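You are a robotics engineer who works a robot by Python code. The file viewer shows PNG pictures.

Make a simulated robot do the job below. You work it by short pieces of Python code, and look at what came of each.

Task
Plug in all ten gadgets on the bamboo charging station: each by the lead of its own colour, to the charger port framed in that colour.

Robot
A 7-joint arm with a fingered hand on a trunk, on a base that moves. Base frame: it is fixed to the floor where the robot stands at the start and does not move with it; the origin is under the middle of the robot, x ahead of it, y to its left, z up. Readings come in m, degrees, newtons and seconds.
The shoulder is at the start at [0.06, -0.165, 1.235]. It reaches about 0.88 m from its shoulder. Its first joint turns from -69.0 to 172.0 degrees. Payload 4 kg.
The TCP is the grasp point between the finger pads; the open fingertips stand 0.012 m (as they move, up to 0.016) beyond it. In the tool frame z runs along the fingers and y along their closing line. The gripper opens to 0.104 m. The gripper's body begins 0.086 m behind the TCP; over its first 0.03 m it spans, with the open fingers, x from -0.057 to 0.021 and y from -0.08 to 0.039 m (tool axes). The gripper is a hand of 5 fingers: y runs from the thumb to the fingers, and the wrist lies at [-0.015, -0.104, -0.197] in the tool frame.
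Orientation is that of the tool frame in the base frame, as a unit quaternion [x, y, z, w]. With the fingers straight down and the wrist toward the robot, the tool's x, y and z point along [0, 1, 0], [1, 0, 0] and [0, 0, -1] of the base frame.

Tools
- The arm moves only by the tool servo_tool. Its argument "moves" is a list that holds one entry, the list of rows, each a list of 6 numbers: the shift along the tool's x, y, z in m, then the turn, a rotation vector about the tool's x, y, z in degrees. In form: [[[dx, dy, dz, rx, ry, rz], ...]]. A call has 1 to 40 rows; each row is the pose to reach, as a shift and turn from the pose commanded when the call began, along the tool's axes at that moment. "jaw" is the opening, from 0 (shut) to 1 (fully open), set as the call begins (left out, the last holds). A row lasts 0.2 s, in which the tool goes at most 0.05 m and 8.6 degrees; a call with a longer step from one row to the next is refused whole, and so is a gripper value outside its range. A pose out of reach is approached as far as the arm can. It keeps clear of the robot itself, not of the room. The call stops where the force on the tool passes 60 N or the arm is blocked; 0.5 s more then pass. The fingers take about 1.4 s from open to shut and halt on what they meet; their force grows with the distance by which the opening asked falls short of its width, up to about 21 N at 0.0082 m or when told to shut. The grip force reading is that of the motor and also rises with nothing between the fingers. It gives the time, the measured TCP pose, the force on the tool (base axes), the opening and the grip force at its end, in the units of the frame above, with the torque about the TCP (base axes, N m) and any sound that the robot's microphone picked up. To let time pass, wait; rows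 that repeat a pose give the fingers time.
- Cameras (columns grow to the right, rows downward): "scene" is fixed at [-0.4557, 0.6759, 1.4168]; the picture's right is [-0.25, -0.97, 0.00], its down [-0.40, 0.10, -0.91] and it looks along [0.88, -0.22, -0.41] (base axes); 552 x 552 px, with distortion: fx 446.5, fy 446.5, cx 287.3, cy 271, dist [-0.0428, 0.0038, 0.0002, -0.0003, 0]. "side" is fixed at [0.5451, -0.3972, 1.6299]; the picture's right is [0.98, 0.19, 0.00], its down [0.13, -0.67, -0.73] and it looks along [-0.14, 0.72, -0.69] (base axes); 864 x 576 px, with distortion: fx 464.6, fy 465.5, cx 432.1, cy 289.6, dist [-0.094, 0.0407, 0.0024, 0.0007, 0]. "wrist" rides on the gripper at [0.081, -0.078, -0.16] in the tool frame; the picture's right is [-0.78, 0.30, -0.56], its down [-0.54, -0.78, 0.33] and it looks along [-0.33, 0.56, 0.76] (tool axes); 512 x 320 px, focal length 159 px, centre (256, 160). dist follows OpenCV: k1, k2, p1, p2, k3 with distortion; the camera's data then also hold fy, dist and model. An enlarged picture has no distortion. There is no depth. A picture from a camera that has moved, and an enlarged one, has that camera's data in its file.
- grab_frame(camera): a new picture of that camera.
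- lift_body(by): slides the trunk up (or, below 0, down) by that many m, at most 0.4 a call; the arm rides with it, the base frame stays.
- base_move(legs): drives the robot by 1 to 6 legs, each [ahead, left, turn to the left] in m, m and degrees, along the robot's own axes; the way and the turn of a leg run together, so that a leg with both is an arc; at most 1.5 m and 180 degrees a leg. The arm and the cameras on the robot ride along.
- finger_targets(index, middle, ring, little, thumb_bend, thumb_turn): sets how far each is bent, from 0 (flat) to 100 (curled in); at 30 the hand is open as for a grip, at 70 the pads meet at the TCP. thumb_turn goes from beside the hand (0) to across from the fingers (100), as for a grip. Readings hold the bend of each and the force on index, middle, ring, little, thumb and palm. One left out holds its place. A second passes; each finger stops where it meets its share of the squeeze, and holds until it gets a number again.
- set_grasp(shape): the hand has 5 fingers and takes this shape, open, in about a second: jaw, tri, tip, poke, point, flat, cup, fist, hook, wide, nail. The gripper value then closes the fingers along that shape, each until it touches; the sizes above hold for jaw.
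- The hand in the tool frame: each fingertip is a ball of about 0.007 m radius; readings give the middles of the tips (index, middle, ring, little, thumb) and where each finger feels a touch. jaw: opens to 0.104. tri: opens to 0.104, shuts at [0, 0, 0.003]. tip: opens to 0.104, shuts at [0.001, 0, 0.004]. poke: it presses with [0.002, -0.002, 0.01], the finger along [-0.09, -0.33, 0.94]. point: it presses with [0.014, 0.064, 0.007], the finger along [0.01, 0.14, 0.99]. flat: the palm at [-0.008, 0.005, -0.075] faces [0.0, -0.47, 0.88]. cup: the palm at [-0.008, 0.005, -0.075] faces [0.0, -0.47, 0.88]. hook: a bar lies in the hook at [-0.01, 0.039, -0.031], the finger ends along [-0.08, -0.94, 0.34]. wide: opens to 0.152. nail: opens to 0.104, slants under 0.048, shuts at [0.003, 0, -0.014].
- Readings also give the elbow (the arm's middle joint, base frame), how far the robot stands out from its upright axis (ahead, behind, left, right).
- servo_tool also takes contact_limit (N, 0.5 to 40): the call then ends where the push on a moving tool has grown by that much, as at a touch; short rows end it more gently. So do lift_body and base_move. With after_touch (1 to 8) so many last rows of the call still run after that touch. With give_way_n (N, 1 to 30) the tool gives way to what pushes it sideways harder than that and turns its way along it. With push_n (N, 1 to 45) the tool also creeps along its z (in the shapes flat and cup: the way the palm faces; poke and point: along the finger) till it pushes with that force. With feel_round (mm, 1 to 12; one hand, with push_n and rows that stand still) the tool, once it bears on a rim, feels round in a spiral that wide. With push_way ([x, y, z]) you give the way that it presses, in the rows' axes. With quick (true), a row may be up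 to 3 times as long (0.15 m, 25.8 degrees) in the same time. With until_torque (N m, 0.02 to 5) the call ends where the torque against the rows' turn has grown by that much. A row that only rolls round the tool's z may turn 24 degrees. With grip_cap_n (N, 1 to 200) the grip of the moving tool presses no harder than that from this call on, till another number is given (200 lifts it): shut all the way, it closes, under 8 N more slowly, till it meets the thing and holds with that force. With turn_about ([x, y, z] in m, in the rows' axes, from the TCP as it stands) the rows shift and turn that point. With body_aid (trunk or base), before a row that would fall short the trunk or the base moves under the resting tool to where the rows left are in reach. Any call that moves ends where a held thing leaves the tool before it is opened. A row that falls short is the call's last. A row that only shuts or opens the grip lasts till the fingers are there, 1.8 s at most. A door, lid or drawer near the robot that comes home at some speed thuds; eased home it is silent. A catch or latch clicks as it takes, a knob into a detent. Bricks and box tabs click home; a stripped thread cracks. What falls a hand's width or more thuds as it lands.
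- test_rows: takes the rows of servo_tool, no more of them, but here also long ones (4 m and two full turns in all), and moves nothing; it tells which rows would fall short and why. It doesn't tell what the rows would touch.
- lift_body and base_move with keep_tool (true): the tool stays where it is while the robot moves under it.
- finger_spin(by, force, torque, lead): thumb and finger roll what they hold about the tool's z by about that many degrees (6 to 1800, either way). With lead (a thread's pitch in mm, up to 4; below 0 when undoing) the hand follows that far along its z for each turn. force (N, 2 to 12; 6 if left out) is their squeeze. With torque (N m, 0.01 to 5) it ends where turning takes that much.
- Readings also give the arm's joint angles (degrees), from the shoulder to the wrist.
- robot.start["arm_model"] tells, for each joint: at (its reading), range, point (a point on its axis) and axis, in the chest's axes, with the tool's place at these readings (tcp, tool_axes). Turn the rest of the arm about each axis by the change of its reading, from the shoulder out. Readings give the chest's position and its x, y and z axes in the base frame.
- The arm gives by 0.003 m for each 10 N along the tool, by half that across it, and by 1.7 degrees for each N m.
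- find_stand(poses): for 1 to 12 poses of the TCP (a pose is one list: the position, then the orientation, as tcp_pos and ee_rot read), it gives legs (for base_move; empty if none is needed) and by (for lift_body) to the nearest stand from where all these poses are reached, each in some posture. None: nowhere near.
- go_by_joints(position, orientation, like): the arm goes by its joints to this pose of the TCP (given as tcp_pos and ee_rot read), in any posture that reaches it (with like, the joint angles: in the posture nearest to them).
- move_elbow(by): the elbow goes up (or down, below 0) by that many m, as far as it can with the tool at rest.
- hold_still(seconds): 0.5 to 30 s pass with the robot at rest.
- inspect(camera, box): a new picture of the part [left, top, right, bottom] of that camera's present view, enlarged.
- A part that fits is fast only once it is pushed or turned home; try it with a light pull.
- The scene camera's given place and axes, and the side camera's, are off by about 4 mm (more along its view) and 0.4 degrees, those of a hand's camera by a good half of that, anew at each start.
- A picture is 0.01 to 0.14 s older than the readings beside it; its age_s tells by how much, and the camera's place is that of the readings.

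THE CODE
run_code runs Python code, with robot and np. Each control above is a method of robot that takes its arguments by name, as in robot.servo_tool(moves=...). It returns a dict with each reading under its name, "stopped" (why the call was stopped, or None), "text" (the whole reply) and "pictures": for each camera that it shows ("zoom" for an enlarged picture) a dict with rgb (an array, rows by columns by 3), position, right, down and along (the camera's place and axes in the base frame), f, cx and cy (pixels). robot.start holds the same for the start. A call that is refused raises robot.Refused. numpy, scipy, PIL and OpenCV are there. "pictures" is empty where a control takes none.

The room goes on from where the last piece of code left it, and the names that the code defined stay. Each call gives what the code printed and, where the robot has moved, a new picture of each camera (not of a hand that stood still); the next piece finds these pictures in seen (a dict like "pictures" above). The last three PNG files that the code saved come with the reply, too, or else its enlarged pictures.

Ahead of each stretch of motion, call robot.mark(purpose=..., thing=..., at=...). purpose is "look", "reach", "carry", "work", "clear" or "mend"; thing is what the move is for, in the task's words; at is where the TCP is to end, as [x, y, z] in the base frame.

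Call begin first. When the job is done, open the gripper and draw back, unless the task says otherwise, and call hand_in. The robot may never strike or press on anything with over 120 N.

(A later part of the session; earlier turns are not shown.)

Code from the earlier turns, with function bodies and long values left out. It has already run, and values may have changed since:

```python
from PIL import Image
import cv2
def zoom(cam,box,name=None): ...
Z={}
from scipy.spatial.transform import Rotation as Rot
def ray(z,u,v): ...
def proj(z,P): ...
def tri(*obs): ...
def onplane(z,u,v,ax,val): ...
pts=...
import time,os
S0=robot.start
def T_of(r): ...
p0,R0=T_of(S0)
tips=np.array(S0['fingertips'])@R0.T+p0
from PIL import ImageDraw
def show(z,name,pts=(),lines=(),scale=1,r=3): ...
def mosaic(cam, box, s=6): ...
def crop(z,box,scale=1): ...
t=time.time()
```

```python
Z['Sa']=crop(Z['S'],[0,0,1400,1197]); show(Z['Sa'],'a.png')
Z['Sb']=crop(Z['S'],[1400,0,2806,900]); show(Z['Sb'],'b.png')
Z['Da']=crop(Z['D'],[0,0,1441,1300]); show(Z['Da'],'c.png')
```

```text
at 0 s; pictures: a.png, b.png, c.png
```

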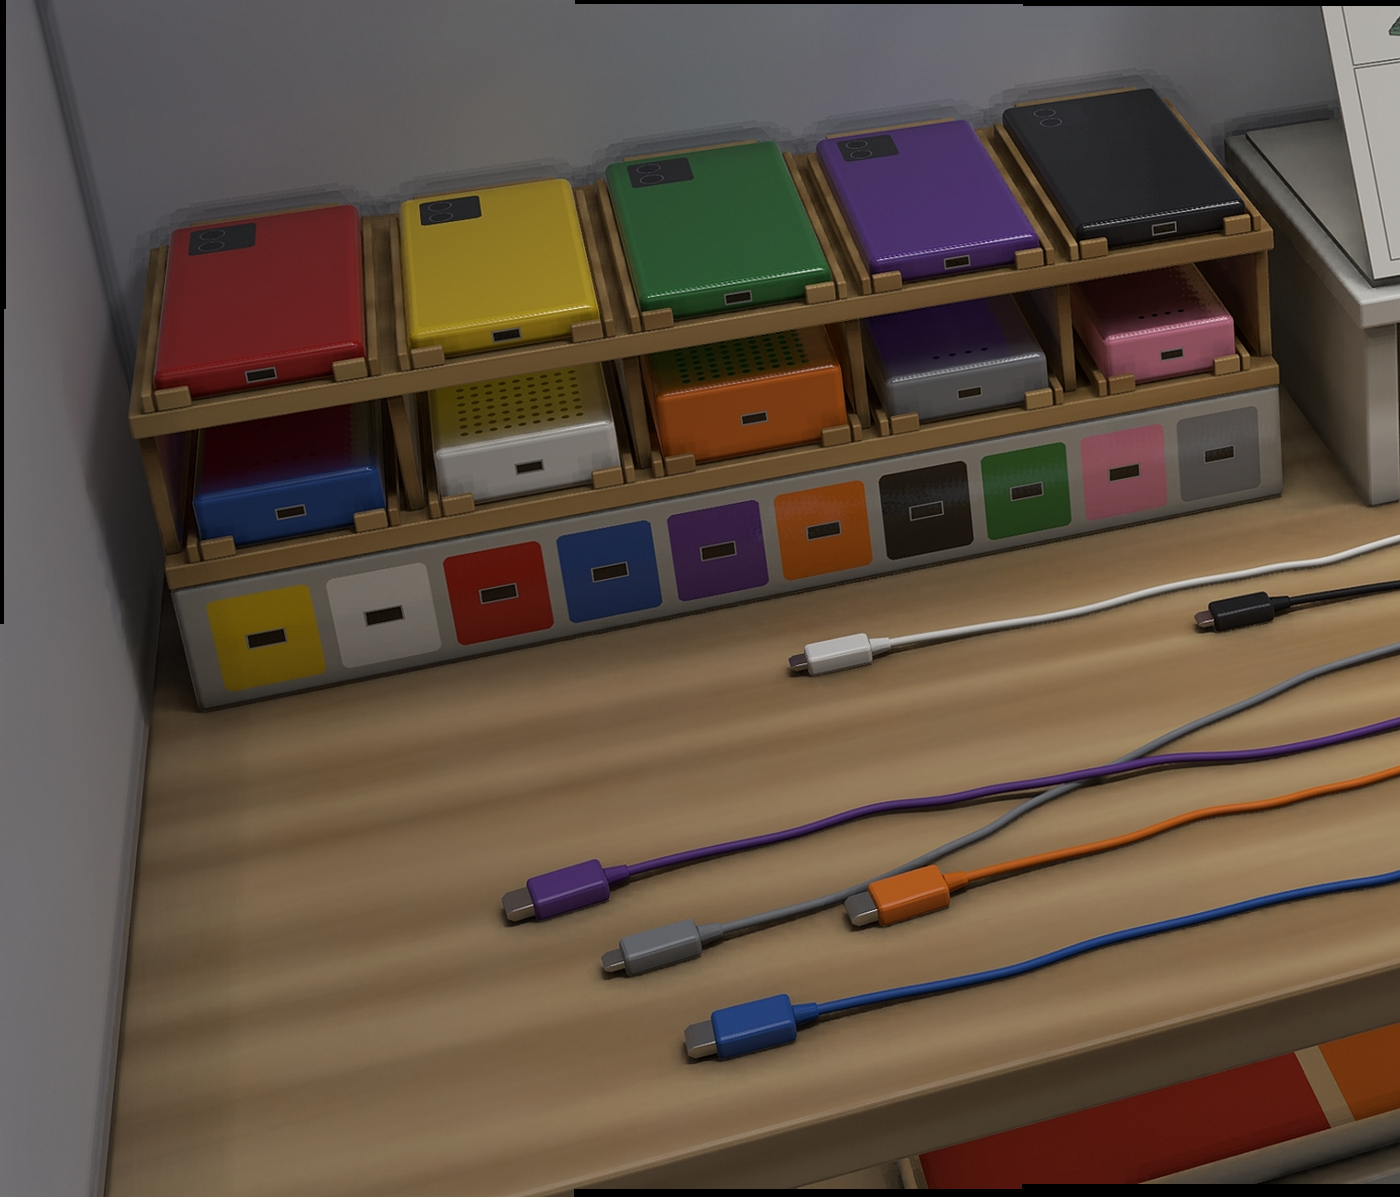

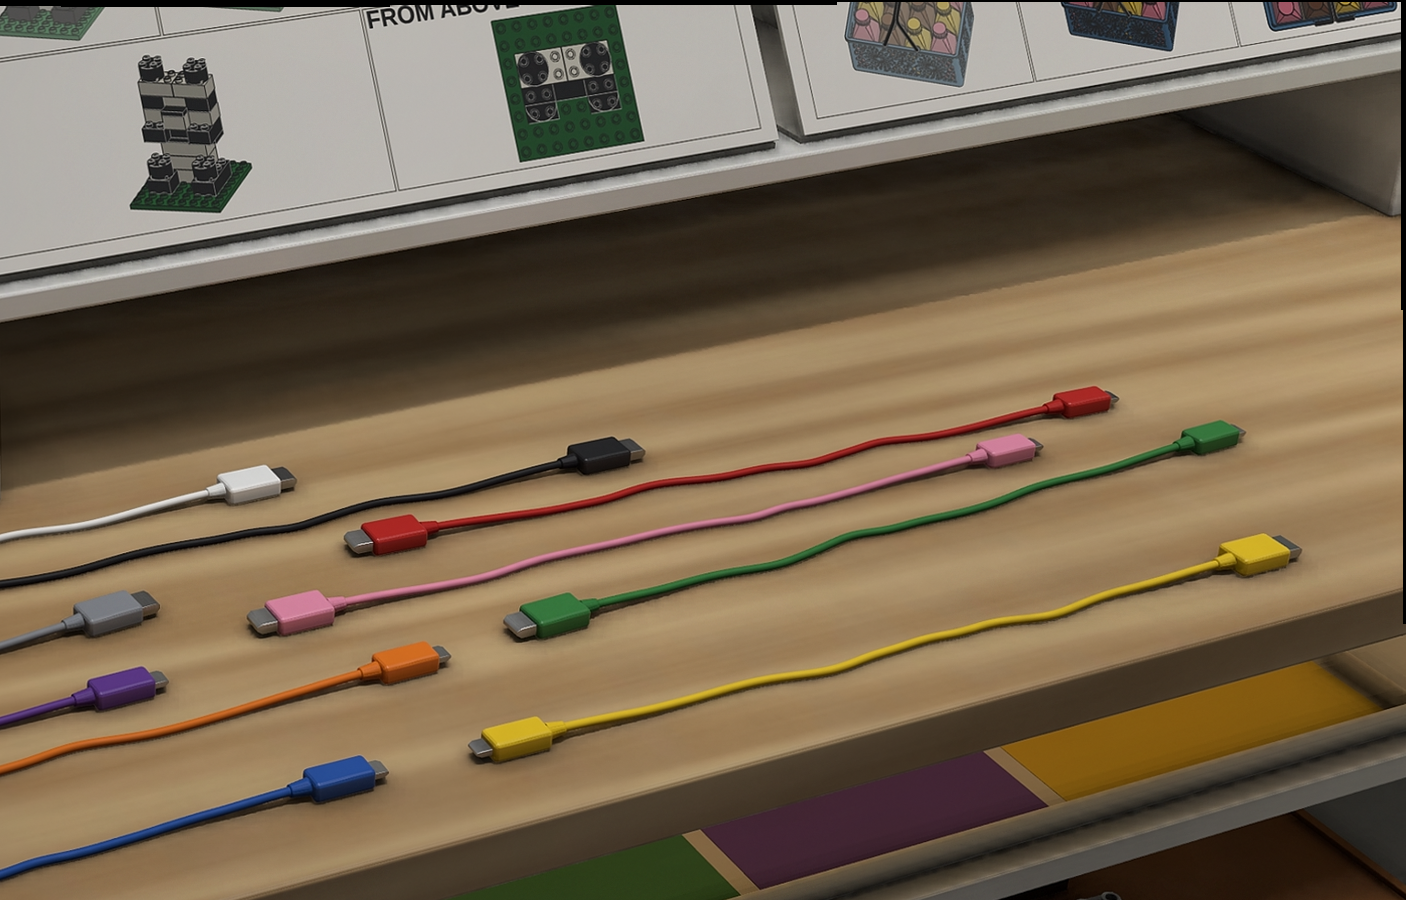

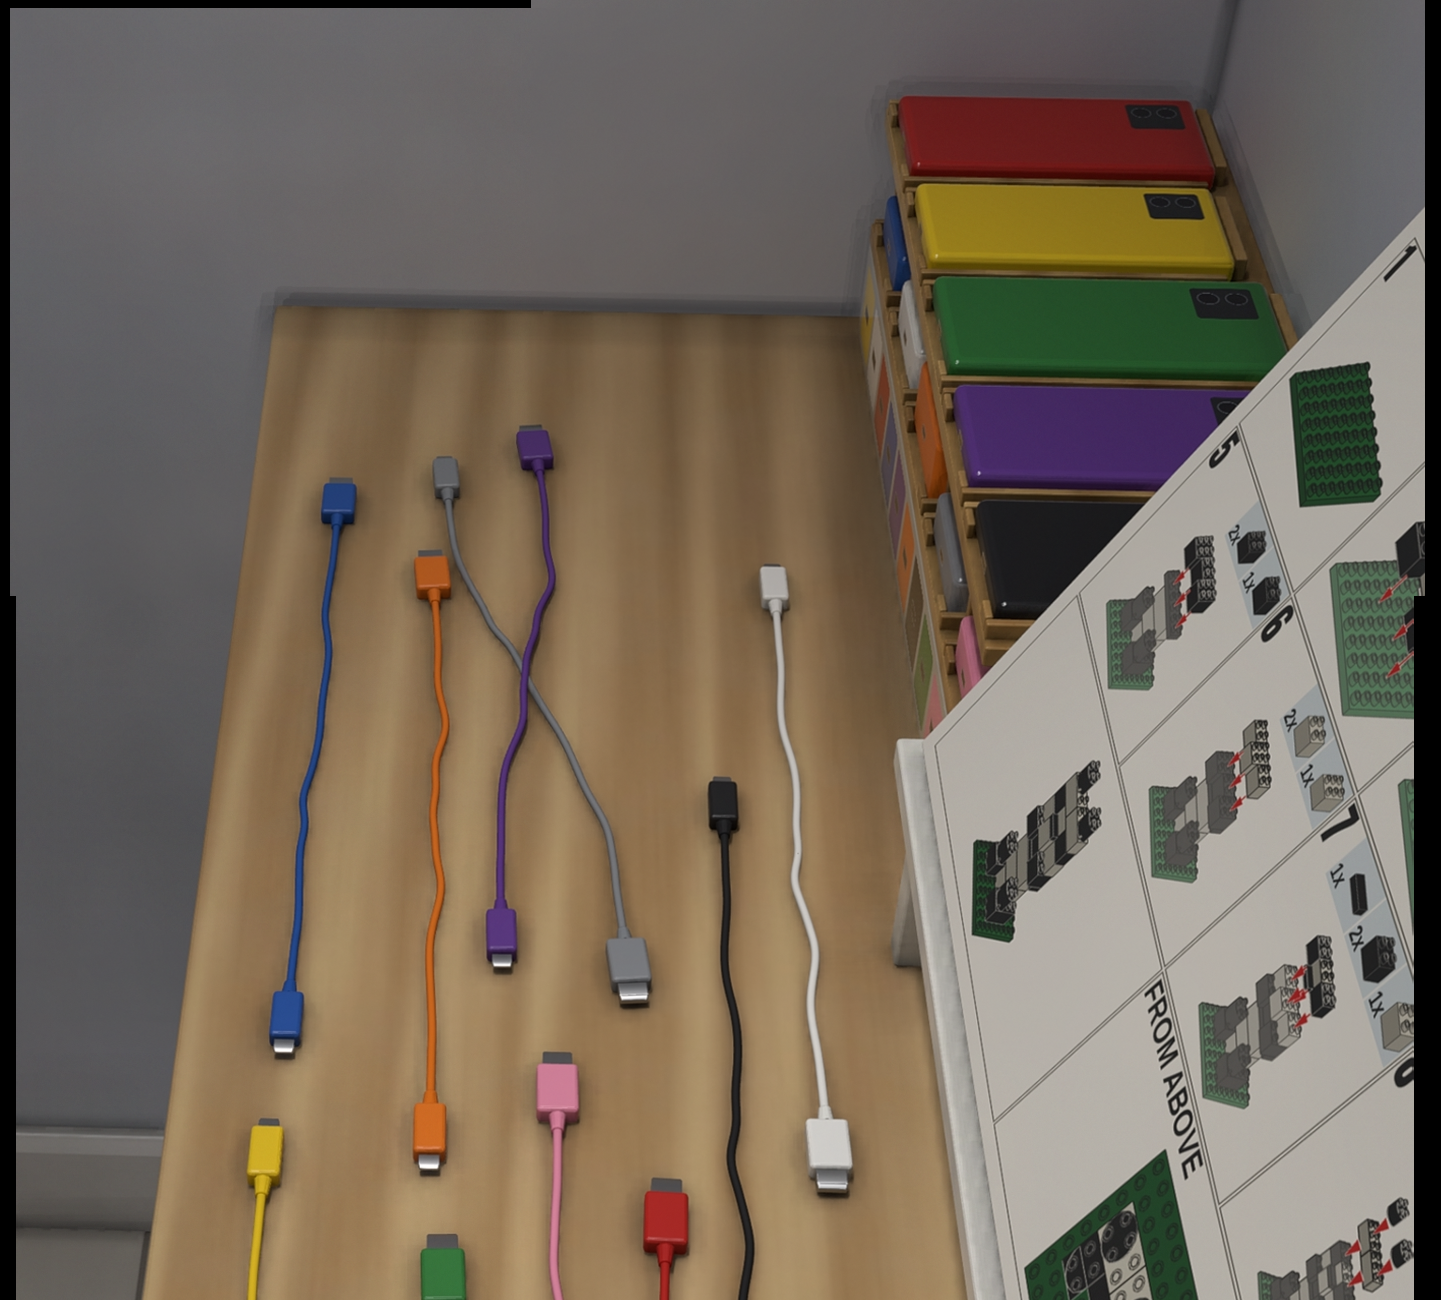

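```python
from scipy.optimize import least_squares
OBS=[] # (picture key, point name, u, v, sigma px)
CAMOF={}
def addobs(k,cam,d,s=1.5):
    CAMOF[k]=cam
    for n,(u,v) in d.items(): OBS.append((k,n,u,v,s))
CH=['yellow','white','red','blue','purple','orange','black','green','pink','grey']
addobs('W','wrist',dict(zip(['C'+c for c in CH],[(140,90),(254,154),(362,214),(464,270),(558,323),(647,372),(731,419),(809,463),(884,504),(954,544)])),1)
addobs('W','wrist',dict(Gwhite=(379,146),Gorange=(589,261),Ggrey=(773,377),Gpink=(934,468),Gyellow=(333,22),Ggreen=(566,165),Gpurple=(767,287),Gblack=(942,395),kgreen=(686,30),kpurple=(856,158)),1)
addobs('W','wrist',dict(purpleB=(118,446),greyS=(110,537),blueB=(78,644),orangeB=(343,642),whiteS=(575,453),blackS=(850,640),whiteB=(1176,761),greyB=(987,771),purpleS=(920,822),blueS=(942,976),orangeS=(1084,935),pinkB=(1080,857),redB=(1195,854),blackB=(1354,898),greenB=(1196,970),yellowS=(1066,1028),pinkS=(1521,1057),redS=(1587,1059),greenS=(1607,1126),yellowB=(1533,1207)))
addobs('Sa','scene',dict(zip(['C'+c for c in CH],[(266,638),(384,615),(498,593),(609,572),(718,551),(823,530),(926,510),(1026,491),(1124,472),(1219,453)])),1)
addobs('Sa','scene',dict(Gblue=(290,512),Gwhite=(529,467),Gorange=(754,418),Ggrey=(969,392),Gpink=(1172,354),Gred=(260,375),Gyellow=(507,335),Ggreen=(737,298),Gpurple=(957,262),Gblack=(1164,229),kred=(222,239),kyellow=(450,211),kgreen=(660,172),kpurple=(867,148)),1)
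addobs('Sa','scene',dict(purpleB=(568,890),greyS=(660,948),blueB=(754,1027),orangeB=(908,894),whiteS=(838,654),blackS=(1241,611)))
addobs('Sb','scene',dict(whiteB=(249,485),blackB=(599,455),redB=(393,535),pinkB=(299,612),greyB=(109,613),purpleS=(121,688),orangeS=(405,663),blueS=(339,779),yellowS=(516,738),greenB=(556,615),redS=(1082,402),pinkS=(1005,451),greenS=(1210,437),yellowB=(1255,554)))
addobs('Da','side',dict(purpleB=(534,450),greyS=(446,479),blueB=(338,503),orangeB=(432,577),whiteS=(774,588),blackS=(723,805),purpleS=(501,934),greyB=(629,963),blueS=(286,1018),orangeS=(430,1131),pinkB=(558,1093),whiteB=(829,1148),yellowS=(265,1154),redB=(666,1222),kred=(1155,117),kyellow=(1174,206),kgreen=(1224,304)))
addobs('d4','side',dict(yellowB=(153,229),greenS=(429,435),pinkS=(515,132),redS=(596,337)))
KNOWN={'t0':tips[0],'t1':tips[1],'t2':tips[2],'t3':tips[3],'t4':tips[4]}
addobs('sh','scene',dict(t4=(373,441),t0=(119,384),t1=(169,386),t2=(218,370),t3=(275,305)),6)
addobs('dh','side',dict(t4=(214,383),t3=(534,420),t2=(580,462)),6)
def corr(z,d):
    # d: shift(3) and rotation(3) in the camera's own axes
    A=np.stack([z['right'],z['down'],z['along']],1); U,_,V=np.linalg.svd(A); A=U@V
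    B=A@Rot.from_rotvec(d[3:]).as_matrix(); o=dict(z); o.update(position=z['position']+A@d[:3],right=B[:,0],down=B[:,1],along=B[:,2]); return o
ST0=np.array([0.58,0.74])
def stframe(s):
    c,n=np.cos(s[2]),np.sin(s[2]); return np.array([s[0],s[1],0]),np.array([[c,-n,0],[n,c,0],[0,0,1]])
GY={'red':2,'yellow':1,'green':0,'purple':-1,'black':-2,'blue':2,'white':1,'orange':0,'grey':-1,'pink':-2}
def BA(verbose=True):
    names=sorted({o[1] for o in OBS if o[1] not in KNOWN and o[1][0]!='C'})
    wk=sorted({k for k in CAMOF if CAMOF[k]=='wrist'})
    P0=[]
    for n in names:
        ob=[(Z[k],u,v) for k,m,u,v,s in OBS if m==n]
        P0.append(tri(*ob)[0] if len(ob)>1 else onplane(*ob[0],0,0.555))
    x0=np.r_[np.zeros(18),0.58,0.74,0.14,0.825,0.043,0.805,0.088,np.zeros(6*len(wk)),np.ravel(P0)]
    byk={k:[o for o in OBS if o[0]==k] for k in CAMOF}
    def unpack(x):
        D=dict(scene=x[0:6],side=x[6:12],wrist=x[12:18]); s=x[18:25]; e=x[25:25+6*len(wk)].reshape(-1,6)
        P=dict(zip(names,x[25+6*len(wk):].reshape(-1,3))); P.update(KNOWN); o,R=stframe(s)
        for i,c in enumerate(CH): P['C'+c]=o+R@np.array([0,(4.5-i)*s[4],s[3]])
        return D,s,dict(zip(wk,e)),P
    def res(x,rep=False):
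        D,s,E,P=unpack(x); r=[]; o,R=stframe(s)
        for k,ob in byk.items():
            z=corr(Z[k],D[CAMOF[k]]+(E[k] if k in E else 0))
            e=proj(z,np.array([P[q[1]] for q in ob]))-np.array([q[2:4] for q in ob])
            if rep: print(k,'rms px',np.sqrt((e**2).mean()).round(2),'max',ob[np.abs(e).max(1).argmax()][1],np.abs(e).max().round(1))
            r.append((e/np.array([q[4] for q in ob])[:,None]).ravel())
        for c,k in (('scene',1),('side',1),('wrist',.6)): r.append(D[c]/(k*np.array([.004,.004,.007,.007,.007,.007])))
        for k in E: r.append(E[k]/np.array([.0003]*3+[.001]*3))
        r.append(np.array([(P[n][2]-s[5])/0.0007 for n in names if n[-1] in 'BS' and n[:-1] in CH]))
        r.append(np.array([((P['G'+c]-o)@R[:,1]-GY[c]*s[6])/0.001 for c in CH]))
        xs=[(P['G'+c]-o)@R[:,0] for c in CH]; r.append((np.array(xs)-np.mean(xs))/0.003)
        return np.concatenate(r)
    sol=least_squares(res,x0,x_scale=1e-3,loss='soft_l1',f_scale=2.5); res(sol.x,verbose); return unpack(sol.x)
DC,SP,EW,PT=BA()
for k in DC: print(k,DC[k][:3]*1000,np.degrees(DC[k][3:]))
print(SP,np.degrees(SP[2])); So,SR=stframe(SP)
for n in PT: print(n,PT[n],'st',(PT[n]-So)@SR)
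```

```text
W rms px 0.47 max Cyellow 1.6
Sa rms px 0.31 max Cgrey 0.7
Sb rms px 0.38 max whiteB 0.9
Da rms px 0.45 max kgreen 1.2
d4 rms px 0.28 max yellowB 0.6
sh rms px 1.8 max t4 3.8
dh rms px 2.83 max t3 6.5
scene [0.0836 0.3063 1.8969] [ 0.4777 -0.4412  0.0021]
side [ 1.5724  1.073  -1.7409] [-0.2247 -0.1843  0.0983]
wrist [ 0.5165 -0.0446  1.1232] [ 0.0002 -0.0193  0.296 ]
[0.5804 0.7471 0.1459 0.829  0.044  0.8045 0.0901] 8.359708277807822
Gblack [0.6107 0.5693 0.9413] st [ 0.0041 -0.1804  0.9413]
Gblue [0.5578 0.9259 0.881 ] st [0.0036 0.1802 0.881 ]
Ggreen [0.584  0.7478 0.9415] st [0.0036 0.0001 0.9415]
Ggrey [0.597  0.6585 0.8802] st [ 0.0035 -0.0901  0.8802]
Gorange [0.5843 0.7476 0.8859] st [ 0.0039 -0.0001  0.8859]
Gpink [0.6104 0.5694 0.8812] st [ 0.0038 -0.1802  0.8812]
Gpurple [0.597  0.6584 0.942 ] st [ 0.0036 -0.0902  0.942 ]
Gred [0.5577 0.926  0.942 ] st [0.0035 0.1803 0.942 ]
Gwhite [0.5703 0.8366 0.8821] st [0.003  0.09   0.8821]
Gyellow [0.5704 0.8363 0.942 ] st [0.003  0.0897 0.942 ]
blackB [0.5626 0.1911 0.8045] st [-0.0984 -0.5476  0.8045]
blackS [0.5147 0.5565 0.8045] st [-0.0927 -0.1791  0.8045]
blueB [0.2977 0.7538 0.8045] st [-0.2787  0.0477  0.8045]
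blueS [0.3501 0.3893 0.8044] st [-0.2799 -0.3205  0.8044]
greenB [0.4384 0.2643 0.8044] st [-0.2107 -0.457   0.8044]
greenS [ 0.5087 -0.0969  0.8044] st [-0.1937 -0.8246  0.8044]
greyB [0.4858 0.4469 0.8047] st [-0.1373 -0.2833  0.8047]
greyS [0.3478 0.7863 0.8044] st [-0.2245  0.0726  0.8044]
kgreen [0.7117 0.7829 0.9492] st [0.1351 0.0163 0.9492]
kpurple [0.7172 0.6916 0.9492] st [ 0.1272 -0.0748  0.9492]
kred [0.6823 0.9601 0.9489] st [0.1317 0.1959 0.9489]
kyellow [0.6904 0.8696 0.9487] st [0.1266 0.1052 0.9487]
orangeB [0.3561 0.7009 0.8048] st [-0.2287 -0.0131  0.8048]
orangeS [0.4197 0.338  0.8044] st [-0.2185 -0.3814  0.8044]
pinkB [0.4671 0.3685 0.8043] st [-0.1672 -0.3581  0.8043]
pinkS [0.5207 0.0041 0.8043] st [-0.1671 -0.7265  0.8043]
purpleB [0.3888 0.8196 0.8045] st [-0.179   0.0996  0.8045]
purpleS [0.4299 0.4553 0.8045] st [-0.1914 -0.2668  0.8045]
redB [0.5178 0.3087 0.8042] st [-0.1257 -0.4246  0.8042]
redS [ 0.5555 -0.058   0.8043] st [-0.1417 -0.7929  0.8043]
whiteB [0.5767 0.358  0.8044] st [-0.0602 -0.3845  0.8044]
whiteS [0.5227 0.7228 0.8045] st [-0.0606 -0.0156  0.8045]
yellowB [ 0.4095 -0.0508  0.8048] st [-0.2851 -0.7645  0.8048]
yellowS [0.3581 0.3139 0.8047] st [-0.2829 -0.3963  0.8047]
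t0 [0.2759 0.2315 1.2923] st [-0.3762 -0.4659  1.2923]
t1 [0.2765 0.2149 1.2907] st [-0.3781 -0.4824  1.2907]
t2 [0.2772 0.1976 1.2949] st [-0.3799 -0.4996  1.2949]
t3 [0.2753 0.1817 1.314 ] st [-0.3841 -0.5151  1.314 ]
t4 [0.159  0.2253 1.293 ] st [-0.4928 -0.455   1.293 ]
Cyellow [0.5516 0.9431 0.829 ] st [0.     0.1981 0.829 ]
Cwhite [0.558  0.8996 0.829 ] st [-0.      0.1541  0.829 ]
Cred [0.5644 0.856  0.829 ] st [-0.      0.1101  0.829 ]
Cblue [0.5708 0.8125 0.829 ] st [0.    0.066 0.829]
Cpurple [0.5772 0.7689 0.829 ] st [0.    0.022 0.829]
Corange [0.5836 0.7253 0.829 ] st [-0.    -0.022  0.829]
Cblack [0.59   0.6818 0.829 ] st [-0.    -0.066  0.829]
Cgreen [0.5964 0.6382 0.829 ] st [ 0.     -0.1101  0.829 ]
Cpink [0.6028 0.5947 0.829 ] st [ 0.     -0.1541  0.829 ]
Cgrey [0.6092 0.5511 0.829 ] st [-0.     -0.1981  0.829 ]
at 0 s; pictures: none, as the robot has not moved
```

```python
def C(z,cam): return corr(z,DC[cam])
def st(P): return (np.asarray(P)-So)@SR
def ba(P): return np.asarray(P)@SR.T+So
def onst(z,u,v,ax,val):
    o,d=ray(z,u,v); o=st(o); d=d@SR; return o+d*(val-o[ax])/d[ax]
Sa,Sb,Da,W=C(Z['Sa'],'scene'),C(Z['Sb'],'scene'),C(Z['Da'],'side'),C(Z['W'],'wrist')
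ZB=0.800
print('bench left edge',[onst(Da,u,v,2,ZB) for u,v in[(277,306),(855,317)]],[onst(Sa,u,v,2,ZB) for u,v in[(150,725),(107,1190)]])
print('front edge',[onst(Da,u,v,2,ZB) for u,v in[(277,306),(146,1290)]],[onst(Sb,u,v,2,ZB) for u,v in[(250,895),(1400,590)]])
print('station corners',[onst(Sa,u,v,0,0) for u,v in[(202,712),(1282,495),(172,590),(168,565),(131,415),(1273,228),(134,438)]])
print('riser',st(tri((Sa,1362,304),(Da,897,741),(W,1037,549))[0]),onst(Sa,1370,505,2,ZB))
print('back corner',st(tri((Sa,45,20),(Da,1235,10))[0]))
print('board top corner',st(tri((W,1277,11),(C(robot.start['pictures']['scene'],'scene'),244,170),(C(robot.start['pictures']['side'],'side'),610,165))[0]))
d4=C(Z['d4'],'side'); d3=C(Z['d3'],'side')
for nm,z,pp,h in [('yB top',d4,[(131,190),(182,190),(175,264),(124,264)],0.809),('yB tip',d4,[(131,270),(166,270),(164,292),(129,292)],0.807),('gS top',d4,[(408,390),(449,390),(450,474),(410,474)],0.8085),('gS tip',d4,[(417,480),(443,480),(443,500),(417,500)],0.806)]:
    Q=np.array([onst(z,u,v,2,h) for u,v in pp]); print(nm,np.linalg.norm(Q-np.roll(Q,1,0),axis=1))
for nm,pp in [('chg port',[(247,633),(285,626),(286,642),(249,649)]),('gad port',[(245,370),(275,366),(276,379),(246,384)])]:
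    Q=np.array([onst(Sa,u,v,0,0) for u,v in pp]); print(nm,np.linalg.norm(Q-np.roll(Q,1,0),axis=1))
show(crop(Sa,[480,840,740,1000],4),'a.png'); show(crop(d4,[100,150,500,520],2.5),'b.png')
z=zoom('scene',[0,0,552,552]);
print('robot in station frame',st([0,0,0]))
```

```text
bench left edge [array([-0.3243,  0.2446,  0.8   ]), array([0.    , 0.2446, 0.8   ])] [array([-0.0003,  0.2458,  0.8   ]), array([-0.2728,  0.2451,  0.8   ])]
front edge [array([-0.3243,  0.2446,  0.8   ]), array([-0.3236, -0.4626,  0.8   ])] [array([-0.3251, -0.262 ,  0.8   ]), array([-0.3265, -0.8069,  0.8   ])]
station corners [array([0.    , 0.2267, 0.801 ]), array([ 0.    , -0.2269,  0.8013]), array([0.    , 0.2269, 0.8581]), array([0.    , 0.2262, 0.8693]), array([0.    , 0.2265, 0.9357]), array([ 0.    , -0.228 ,  0.9355]), array([0.    , 0.2274, 0.9259])]
riser [-0.0346 -0.2566  0.9083] [-0.0219 -0.2619  0.8   ]
back corner [0.1757 0.2396 1.0144]
board top corner [ 0.1251 -0.2666  1.1757]
yB top [0.0243 0.0167 0.0243 0.0164]
yB tip [0.007  0.0112 0.007  0.0112]
gS top [0.0246 0.0127 0.0246 0.0121]
gS tip [0.0057 0.0079 0.0057 0.0078]
chg port [0.0074 0.014  0.0074 0.0137]
gad port [0.006  0.0106 0.0055 0.0107]
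robot in station frame [-0.6829 -0.6548  0.    ]
at 0 s; pictures: a.png, b.png
```

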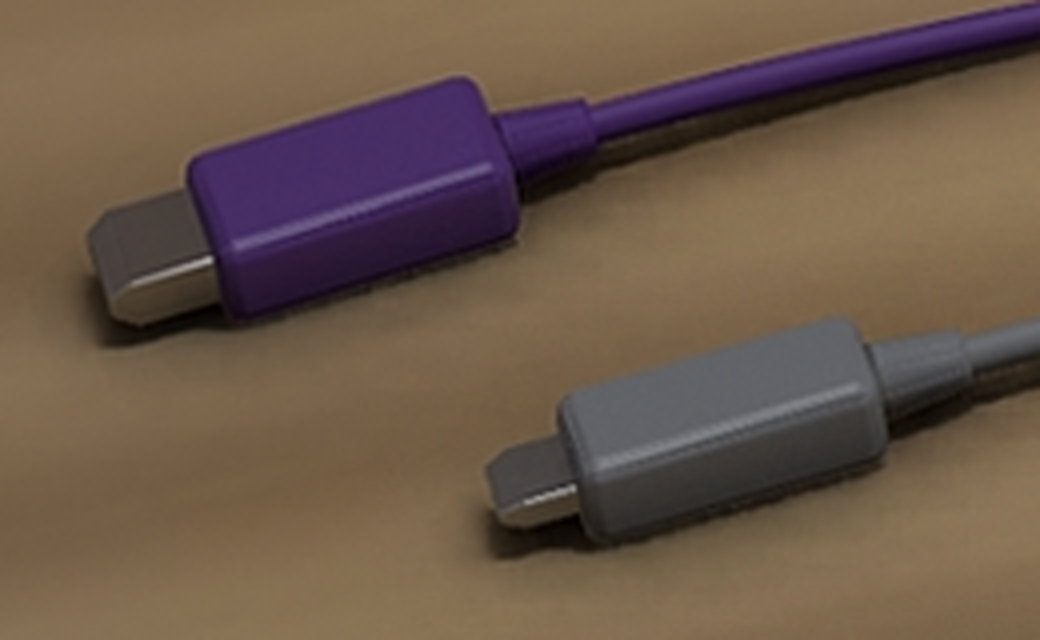

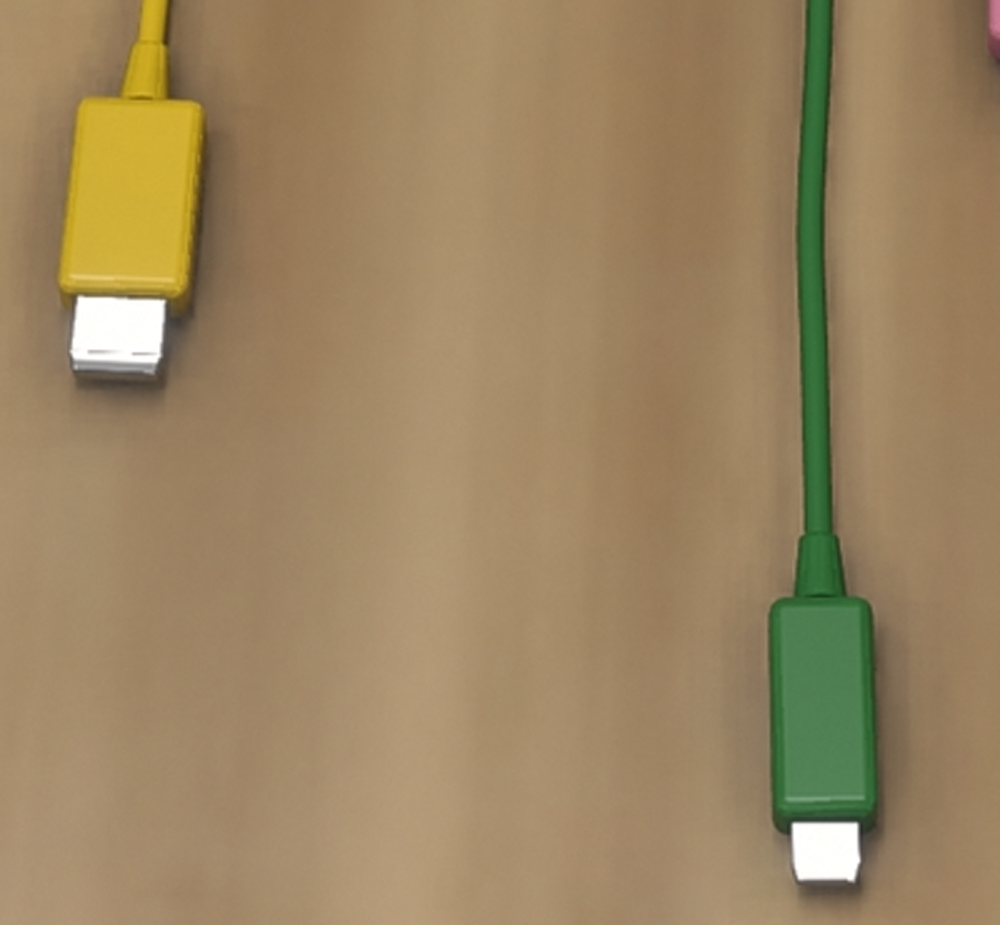

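```python
robot.mark(purpose='reach',thing='white lead',at=[0.218,0.225,1.295])
r=robot.set_grasp(shape='tip'); print(r['text'])
Z['sh2']=mosaic('scene',[400,0,552,180]); show(Z['sh2'],'a.png')
Z['dh2']=mosaic('side',[170,0,370,185]); show(Z['dh2'],'b.png')
```

```text
time: 0.9
tcp_pos: [0.2182, 0.2255, 1.2948]
ee_rot: [0.707, 0.707, 0.0, 0.0]
ft_force: [-0.2, 0.7, -0.2]
torque: [-0.03, 0.01, 0.0]
width: 0.1032
grasp_force: 0.0
shape: tip
bend: [31.0, 90.0, 92.0, 92.0, 30.0, 97.0]
finger forces: [0.0, 0.0, 0.0, 0.0, 0.0, 0.1]
fingertips: [[0.001, 0.0579, 0.0026], [-0.0077, -0.0043, -0.0418], [-0.0252, -0.0082, -0.0497], [-0.0359, -0.0096, -0.055], [0.0001, -0.059, 0.002]]
joint angles: [140.7, -12.6, -68.8, 99.3, 106.7, -105.1, 116.7]
elbow: [0.2642, -0.0743, 1.4952]
trunk travel left (down, up): [-0.73, 0.18]
robot x, y, heading: [-0.0007, 0.0013, -0.1]
stands out: [0.344, 0.24, 0.261, 0.24]
chest position: [0.0012, 0.0002, 1.2353]
chest axes: [[1.0, 0.0, -0.0013], [0.0, 1.0, -0.0001], [0.0013, 0.0001, 1.0]]
at 1 s; pictures: scene, wrist, side, a.png, b.png
```

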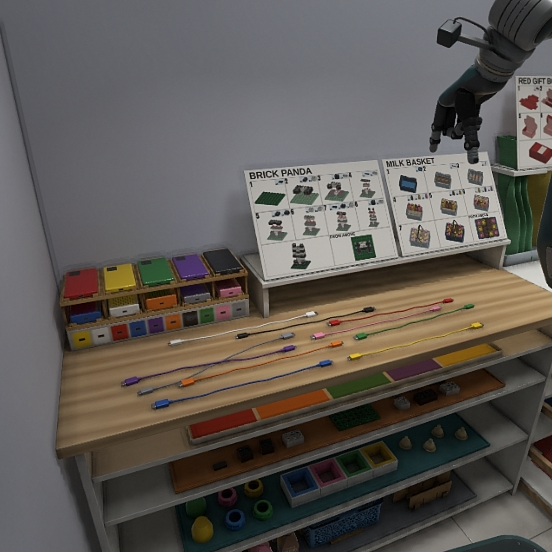

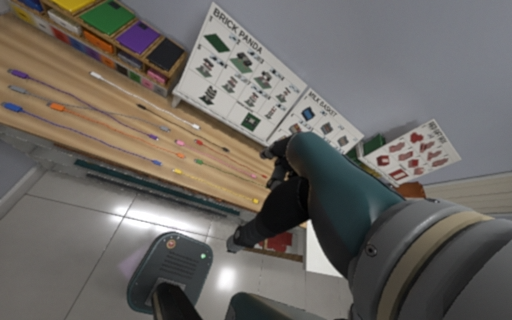

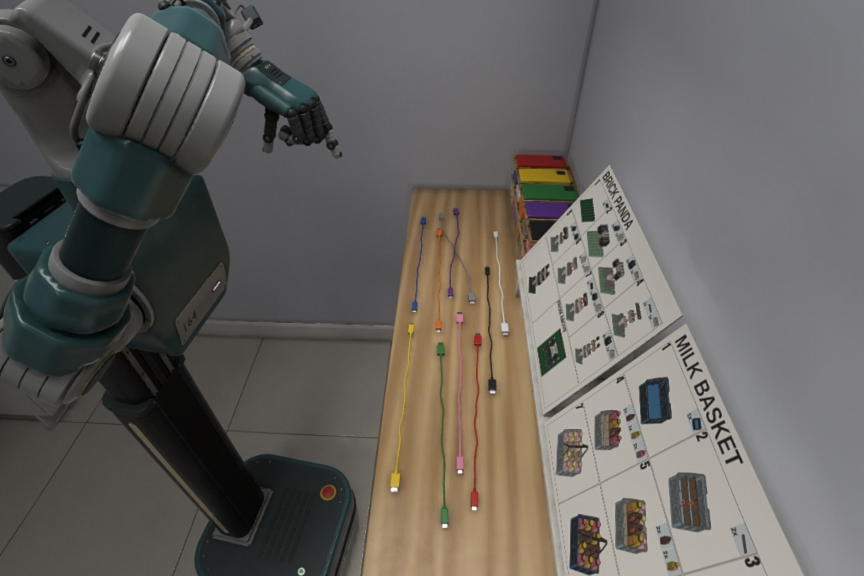

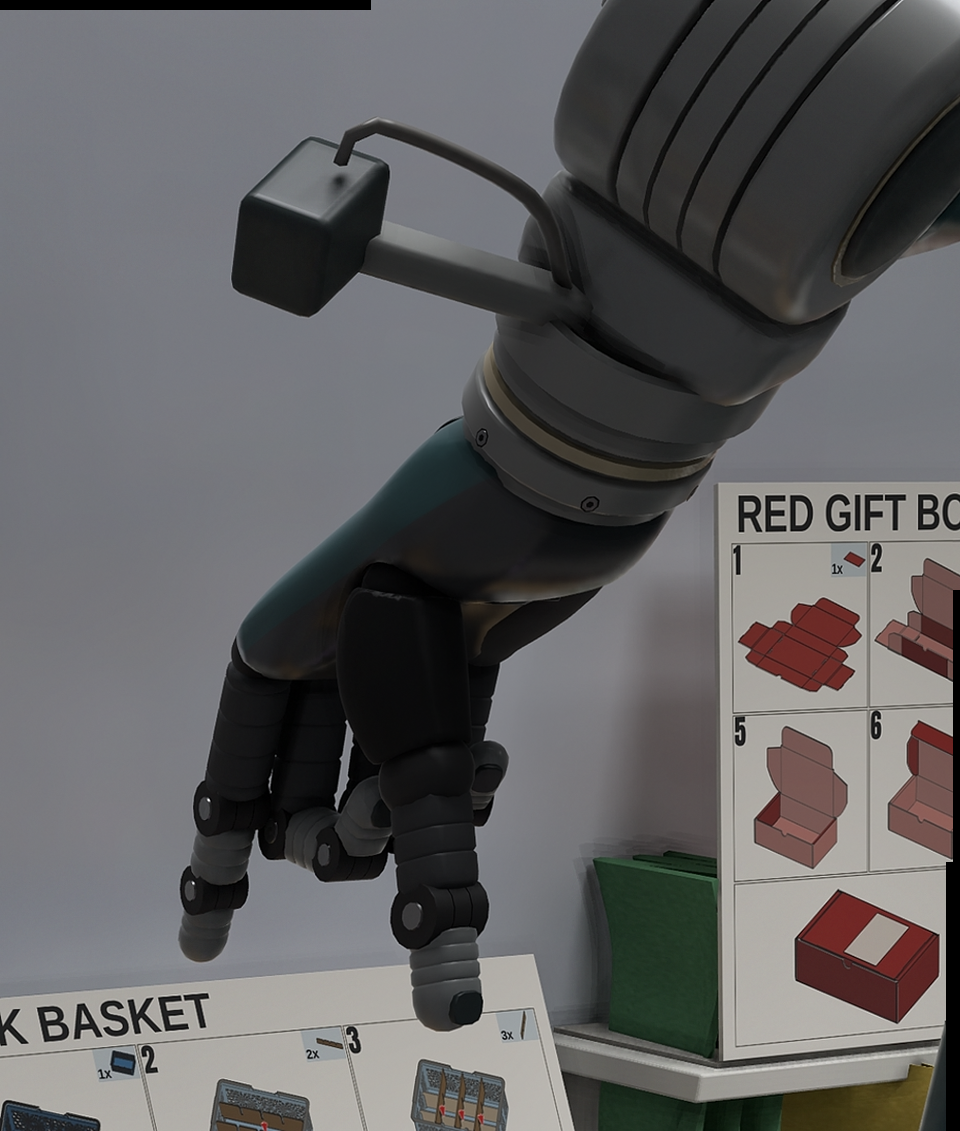

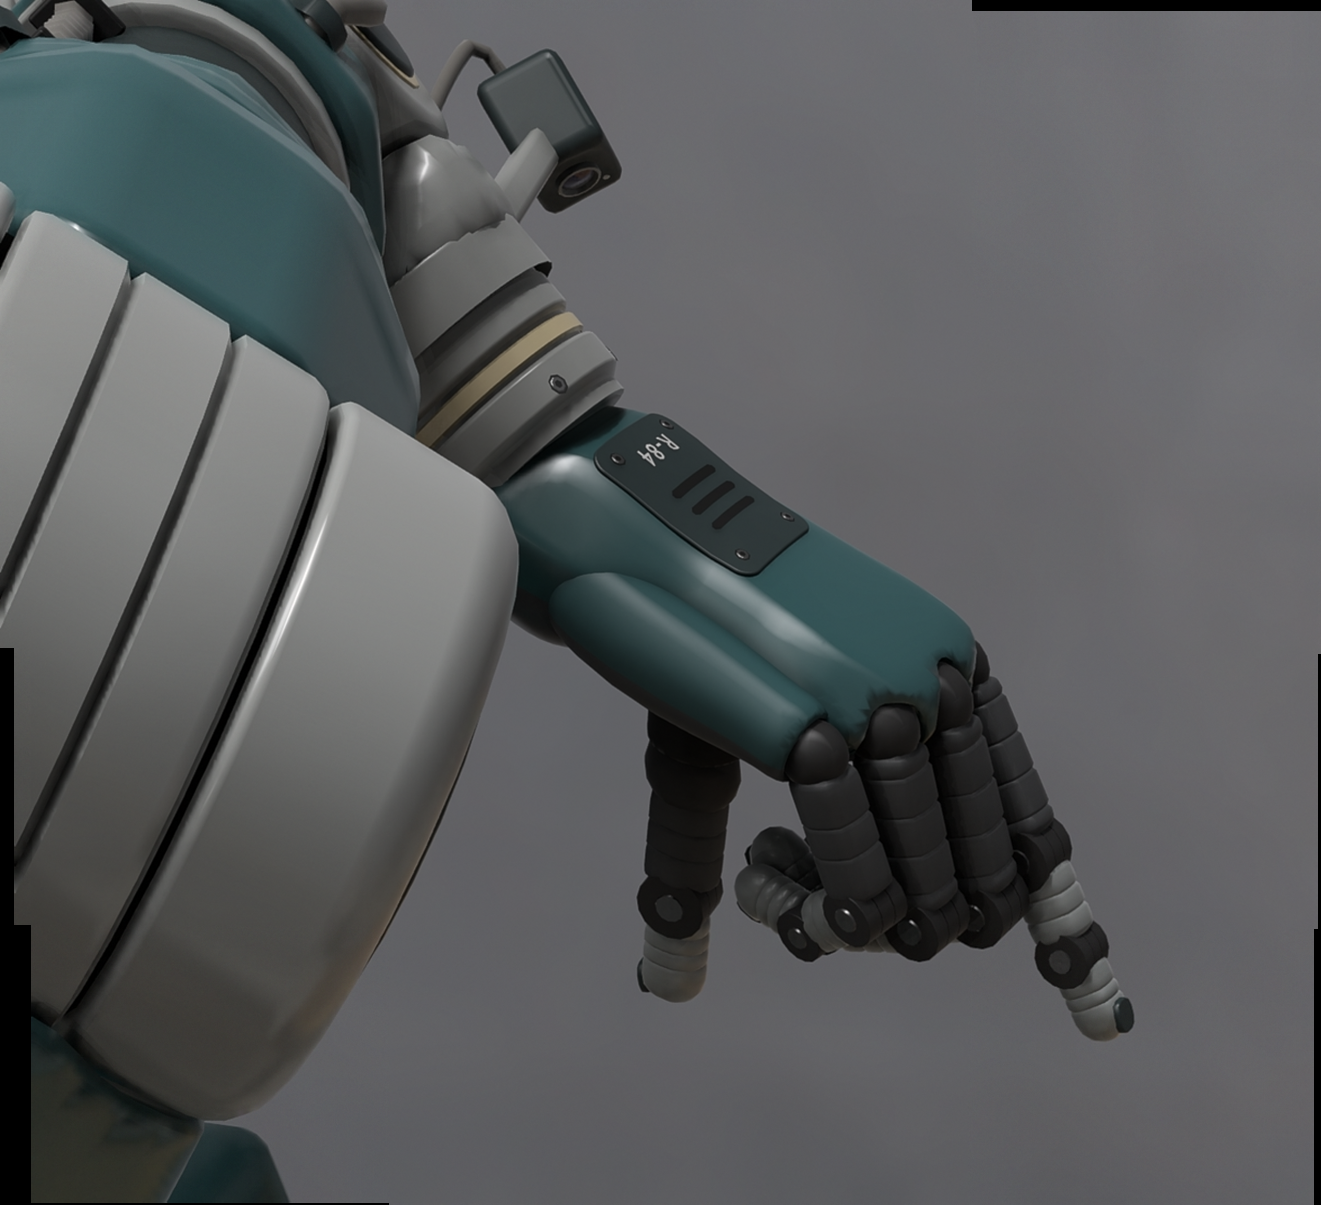

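```python
p1,R1=T_of(r)
sh,dh=C(Z['sh2'],'scene'),C(Z['dh2'],'side')
def ontool(z,u,v,ax,val,p,R):
    o,d=ray(z,u,v); o=(o-p)@R; d=d@R; return o+d*(val-o[ax])/d[ax]
for n,u,v,x in [('lit MCP',820,755,-0.048),('lit PIP',846,920,-0.053),('lit DIP',797,938,-0.048),('lit tip',760,893,-0.036),('ring MCP',893,730,-0.03),('ring PIP',911,932,-0.035),('mid PIP',975,915,-0.016),('idx PIP',1021,858,0.0),('idx DIP',1059,962,-0.005),('idx tip',1100,1013,0.001),('thumb IP',669,908,-0.008),('thumb tip',676,970,0.0),('hypo',560,610,-0.05)]:
    print(n,ontool(dh,u,v,0,x,p1,R1))
for n,a,b in [('idx tip',(204,937),(1100,1013)),('thumb tip',(444,997),(676,970)),('cam',(311,226),(549,130)),('camwire',(376,125),(470,45)),('idx PIP',(228,809),(1040,850)),('idx DIP',(214,890),(1075,957)),('thumb IP',(440,914),(680,905))]:
    P,e=tri((sh,*a),(dh,*b)); print(n,(P-p1)@R1,np.round(e,4))
for n,u,v in [('cam corners',233,288),('',308,316),('',388,166),('',313,137),('',240,202)]:
    print(n,ontool(sh,u,v,0,0.086,p1,R1))
print('wrist',[ontool(sh,u,v,0,-0.015,p1,R1) for u,v in [(556,140),(600,0),(850,300),(465,400),(700,490)]])
sd=C(robot.start['pictures']['side'],'side')
for h in (0.15,0.25):
  print('base',h,[onplane(sd,u,v,2,h)[:2] for u,v in [(355,510),(345,480),(320,463),(265,456),(345,560)]])
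```

```text
lit MCP [-0.048   0.0213 -0.081 ]
lit PIP [-0.053   0.0215 -0.0443]
lit DIP [-0.048   0.0052 -0.0361]
lit tip [-0.036  -0.0084 -0.0407]
ring MCP [-0.03    0.0312 -0.0803]
ring PIP [-0.035   0.028  -0.0335]
mid PIP [-0.016   0.0362 -0.0297]
idx PIP [ 0.      0.0435 -0.0377]
idx DIP [-0.005   0.0512 -0.0134]
idx tip [0.001  0.0574 0.0028]
thumb IP [-0.008  -0.0506 -0.0205]
thumb tip [ 0.     -0.0583  0.0008]
hypo [-0.05   -0.0321 -0.1101]
idx tip [0.0005 0.0577 0.0025] [0. 0.]
thumb tip [ 0.0003 -0.0583  0.0008] [0.0001 0.0001]
cam [ 0.0844 -0.0848 -0.1719] [0.0004 0.0004]
camwire [ 0.0798 -0.0971 -0.1898] [0.0005 0.0005]
idx PIP [ 0.0064  0.0453 -0.0361] [0.001 0.001]
idx DIP [ 0.0021  0.0527 -0.0116] [0.0001 0.0001]
thumb IP [-0.0005 -0.0512 -0.0185] [0.0008 0.0008]
cam corners [ 0.086  -0.0591 -0.161 ]
 [ 0.086  -0.091  -0.1538]
 [ 0.086  -0.1132 -0.1802]
 [ 0.086  -0.0839 -0.1883]
 [ 0.086  -0.0577 -0.1783]
wrist [array([-0.015 , -0.0264, -0.1957]), array([-0.015 , -0.0344, -0.2234]), array([-0.015 , -0.1335, -0.1556]), array([-0.015 , -0.0065, -0.1398]), array([-0.015 , -0.0989, -0.1189])]
base 0.15 [array([0.1995, 0.1077]), array([0.1385, 0.1947]), array([0.0371, 0.2345]), array([-0.158 ,  0.2201]), array([ 0.2135, -0.0379])]
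base 0.25 [array([0.223 , 0.0734]), array([0.1661, 0.1546]), array([0.0716, 0.1917]), array([-0.1104,  0.1783]), array([ 0.236 , -0.0622])]
at 1 s; pictures: none, as the robot has not moved
```

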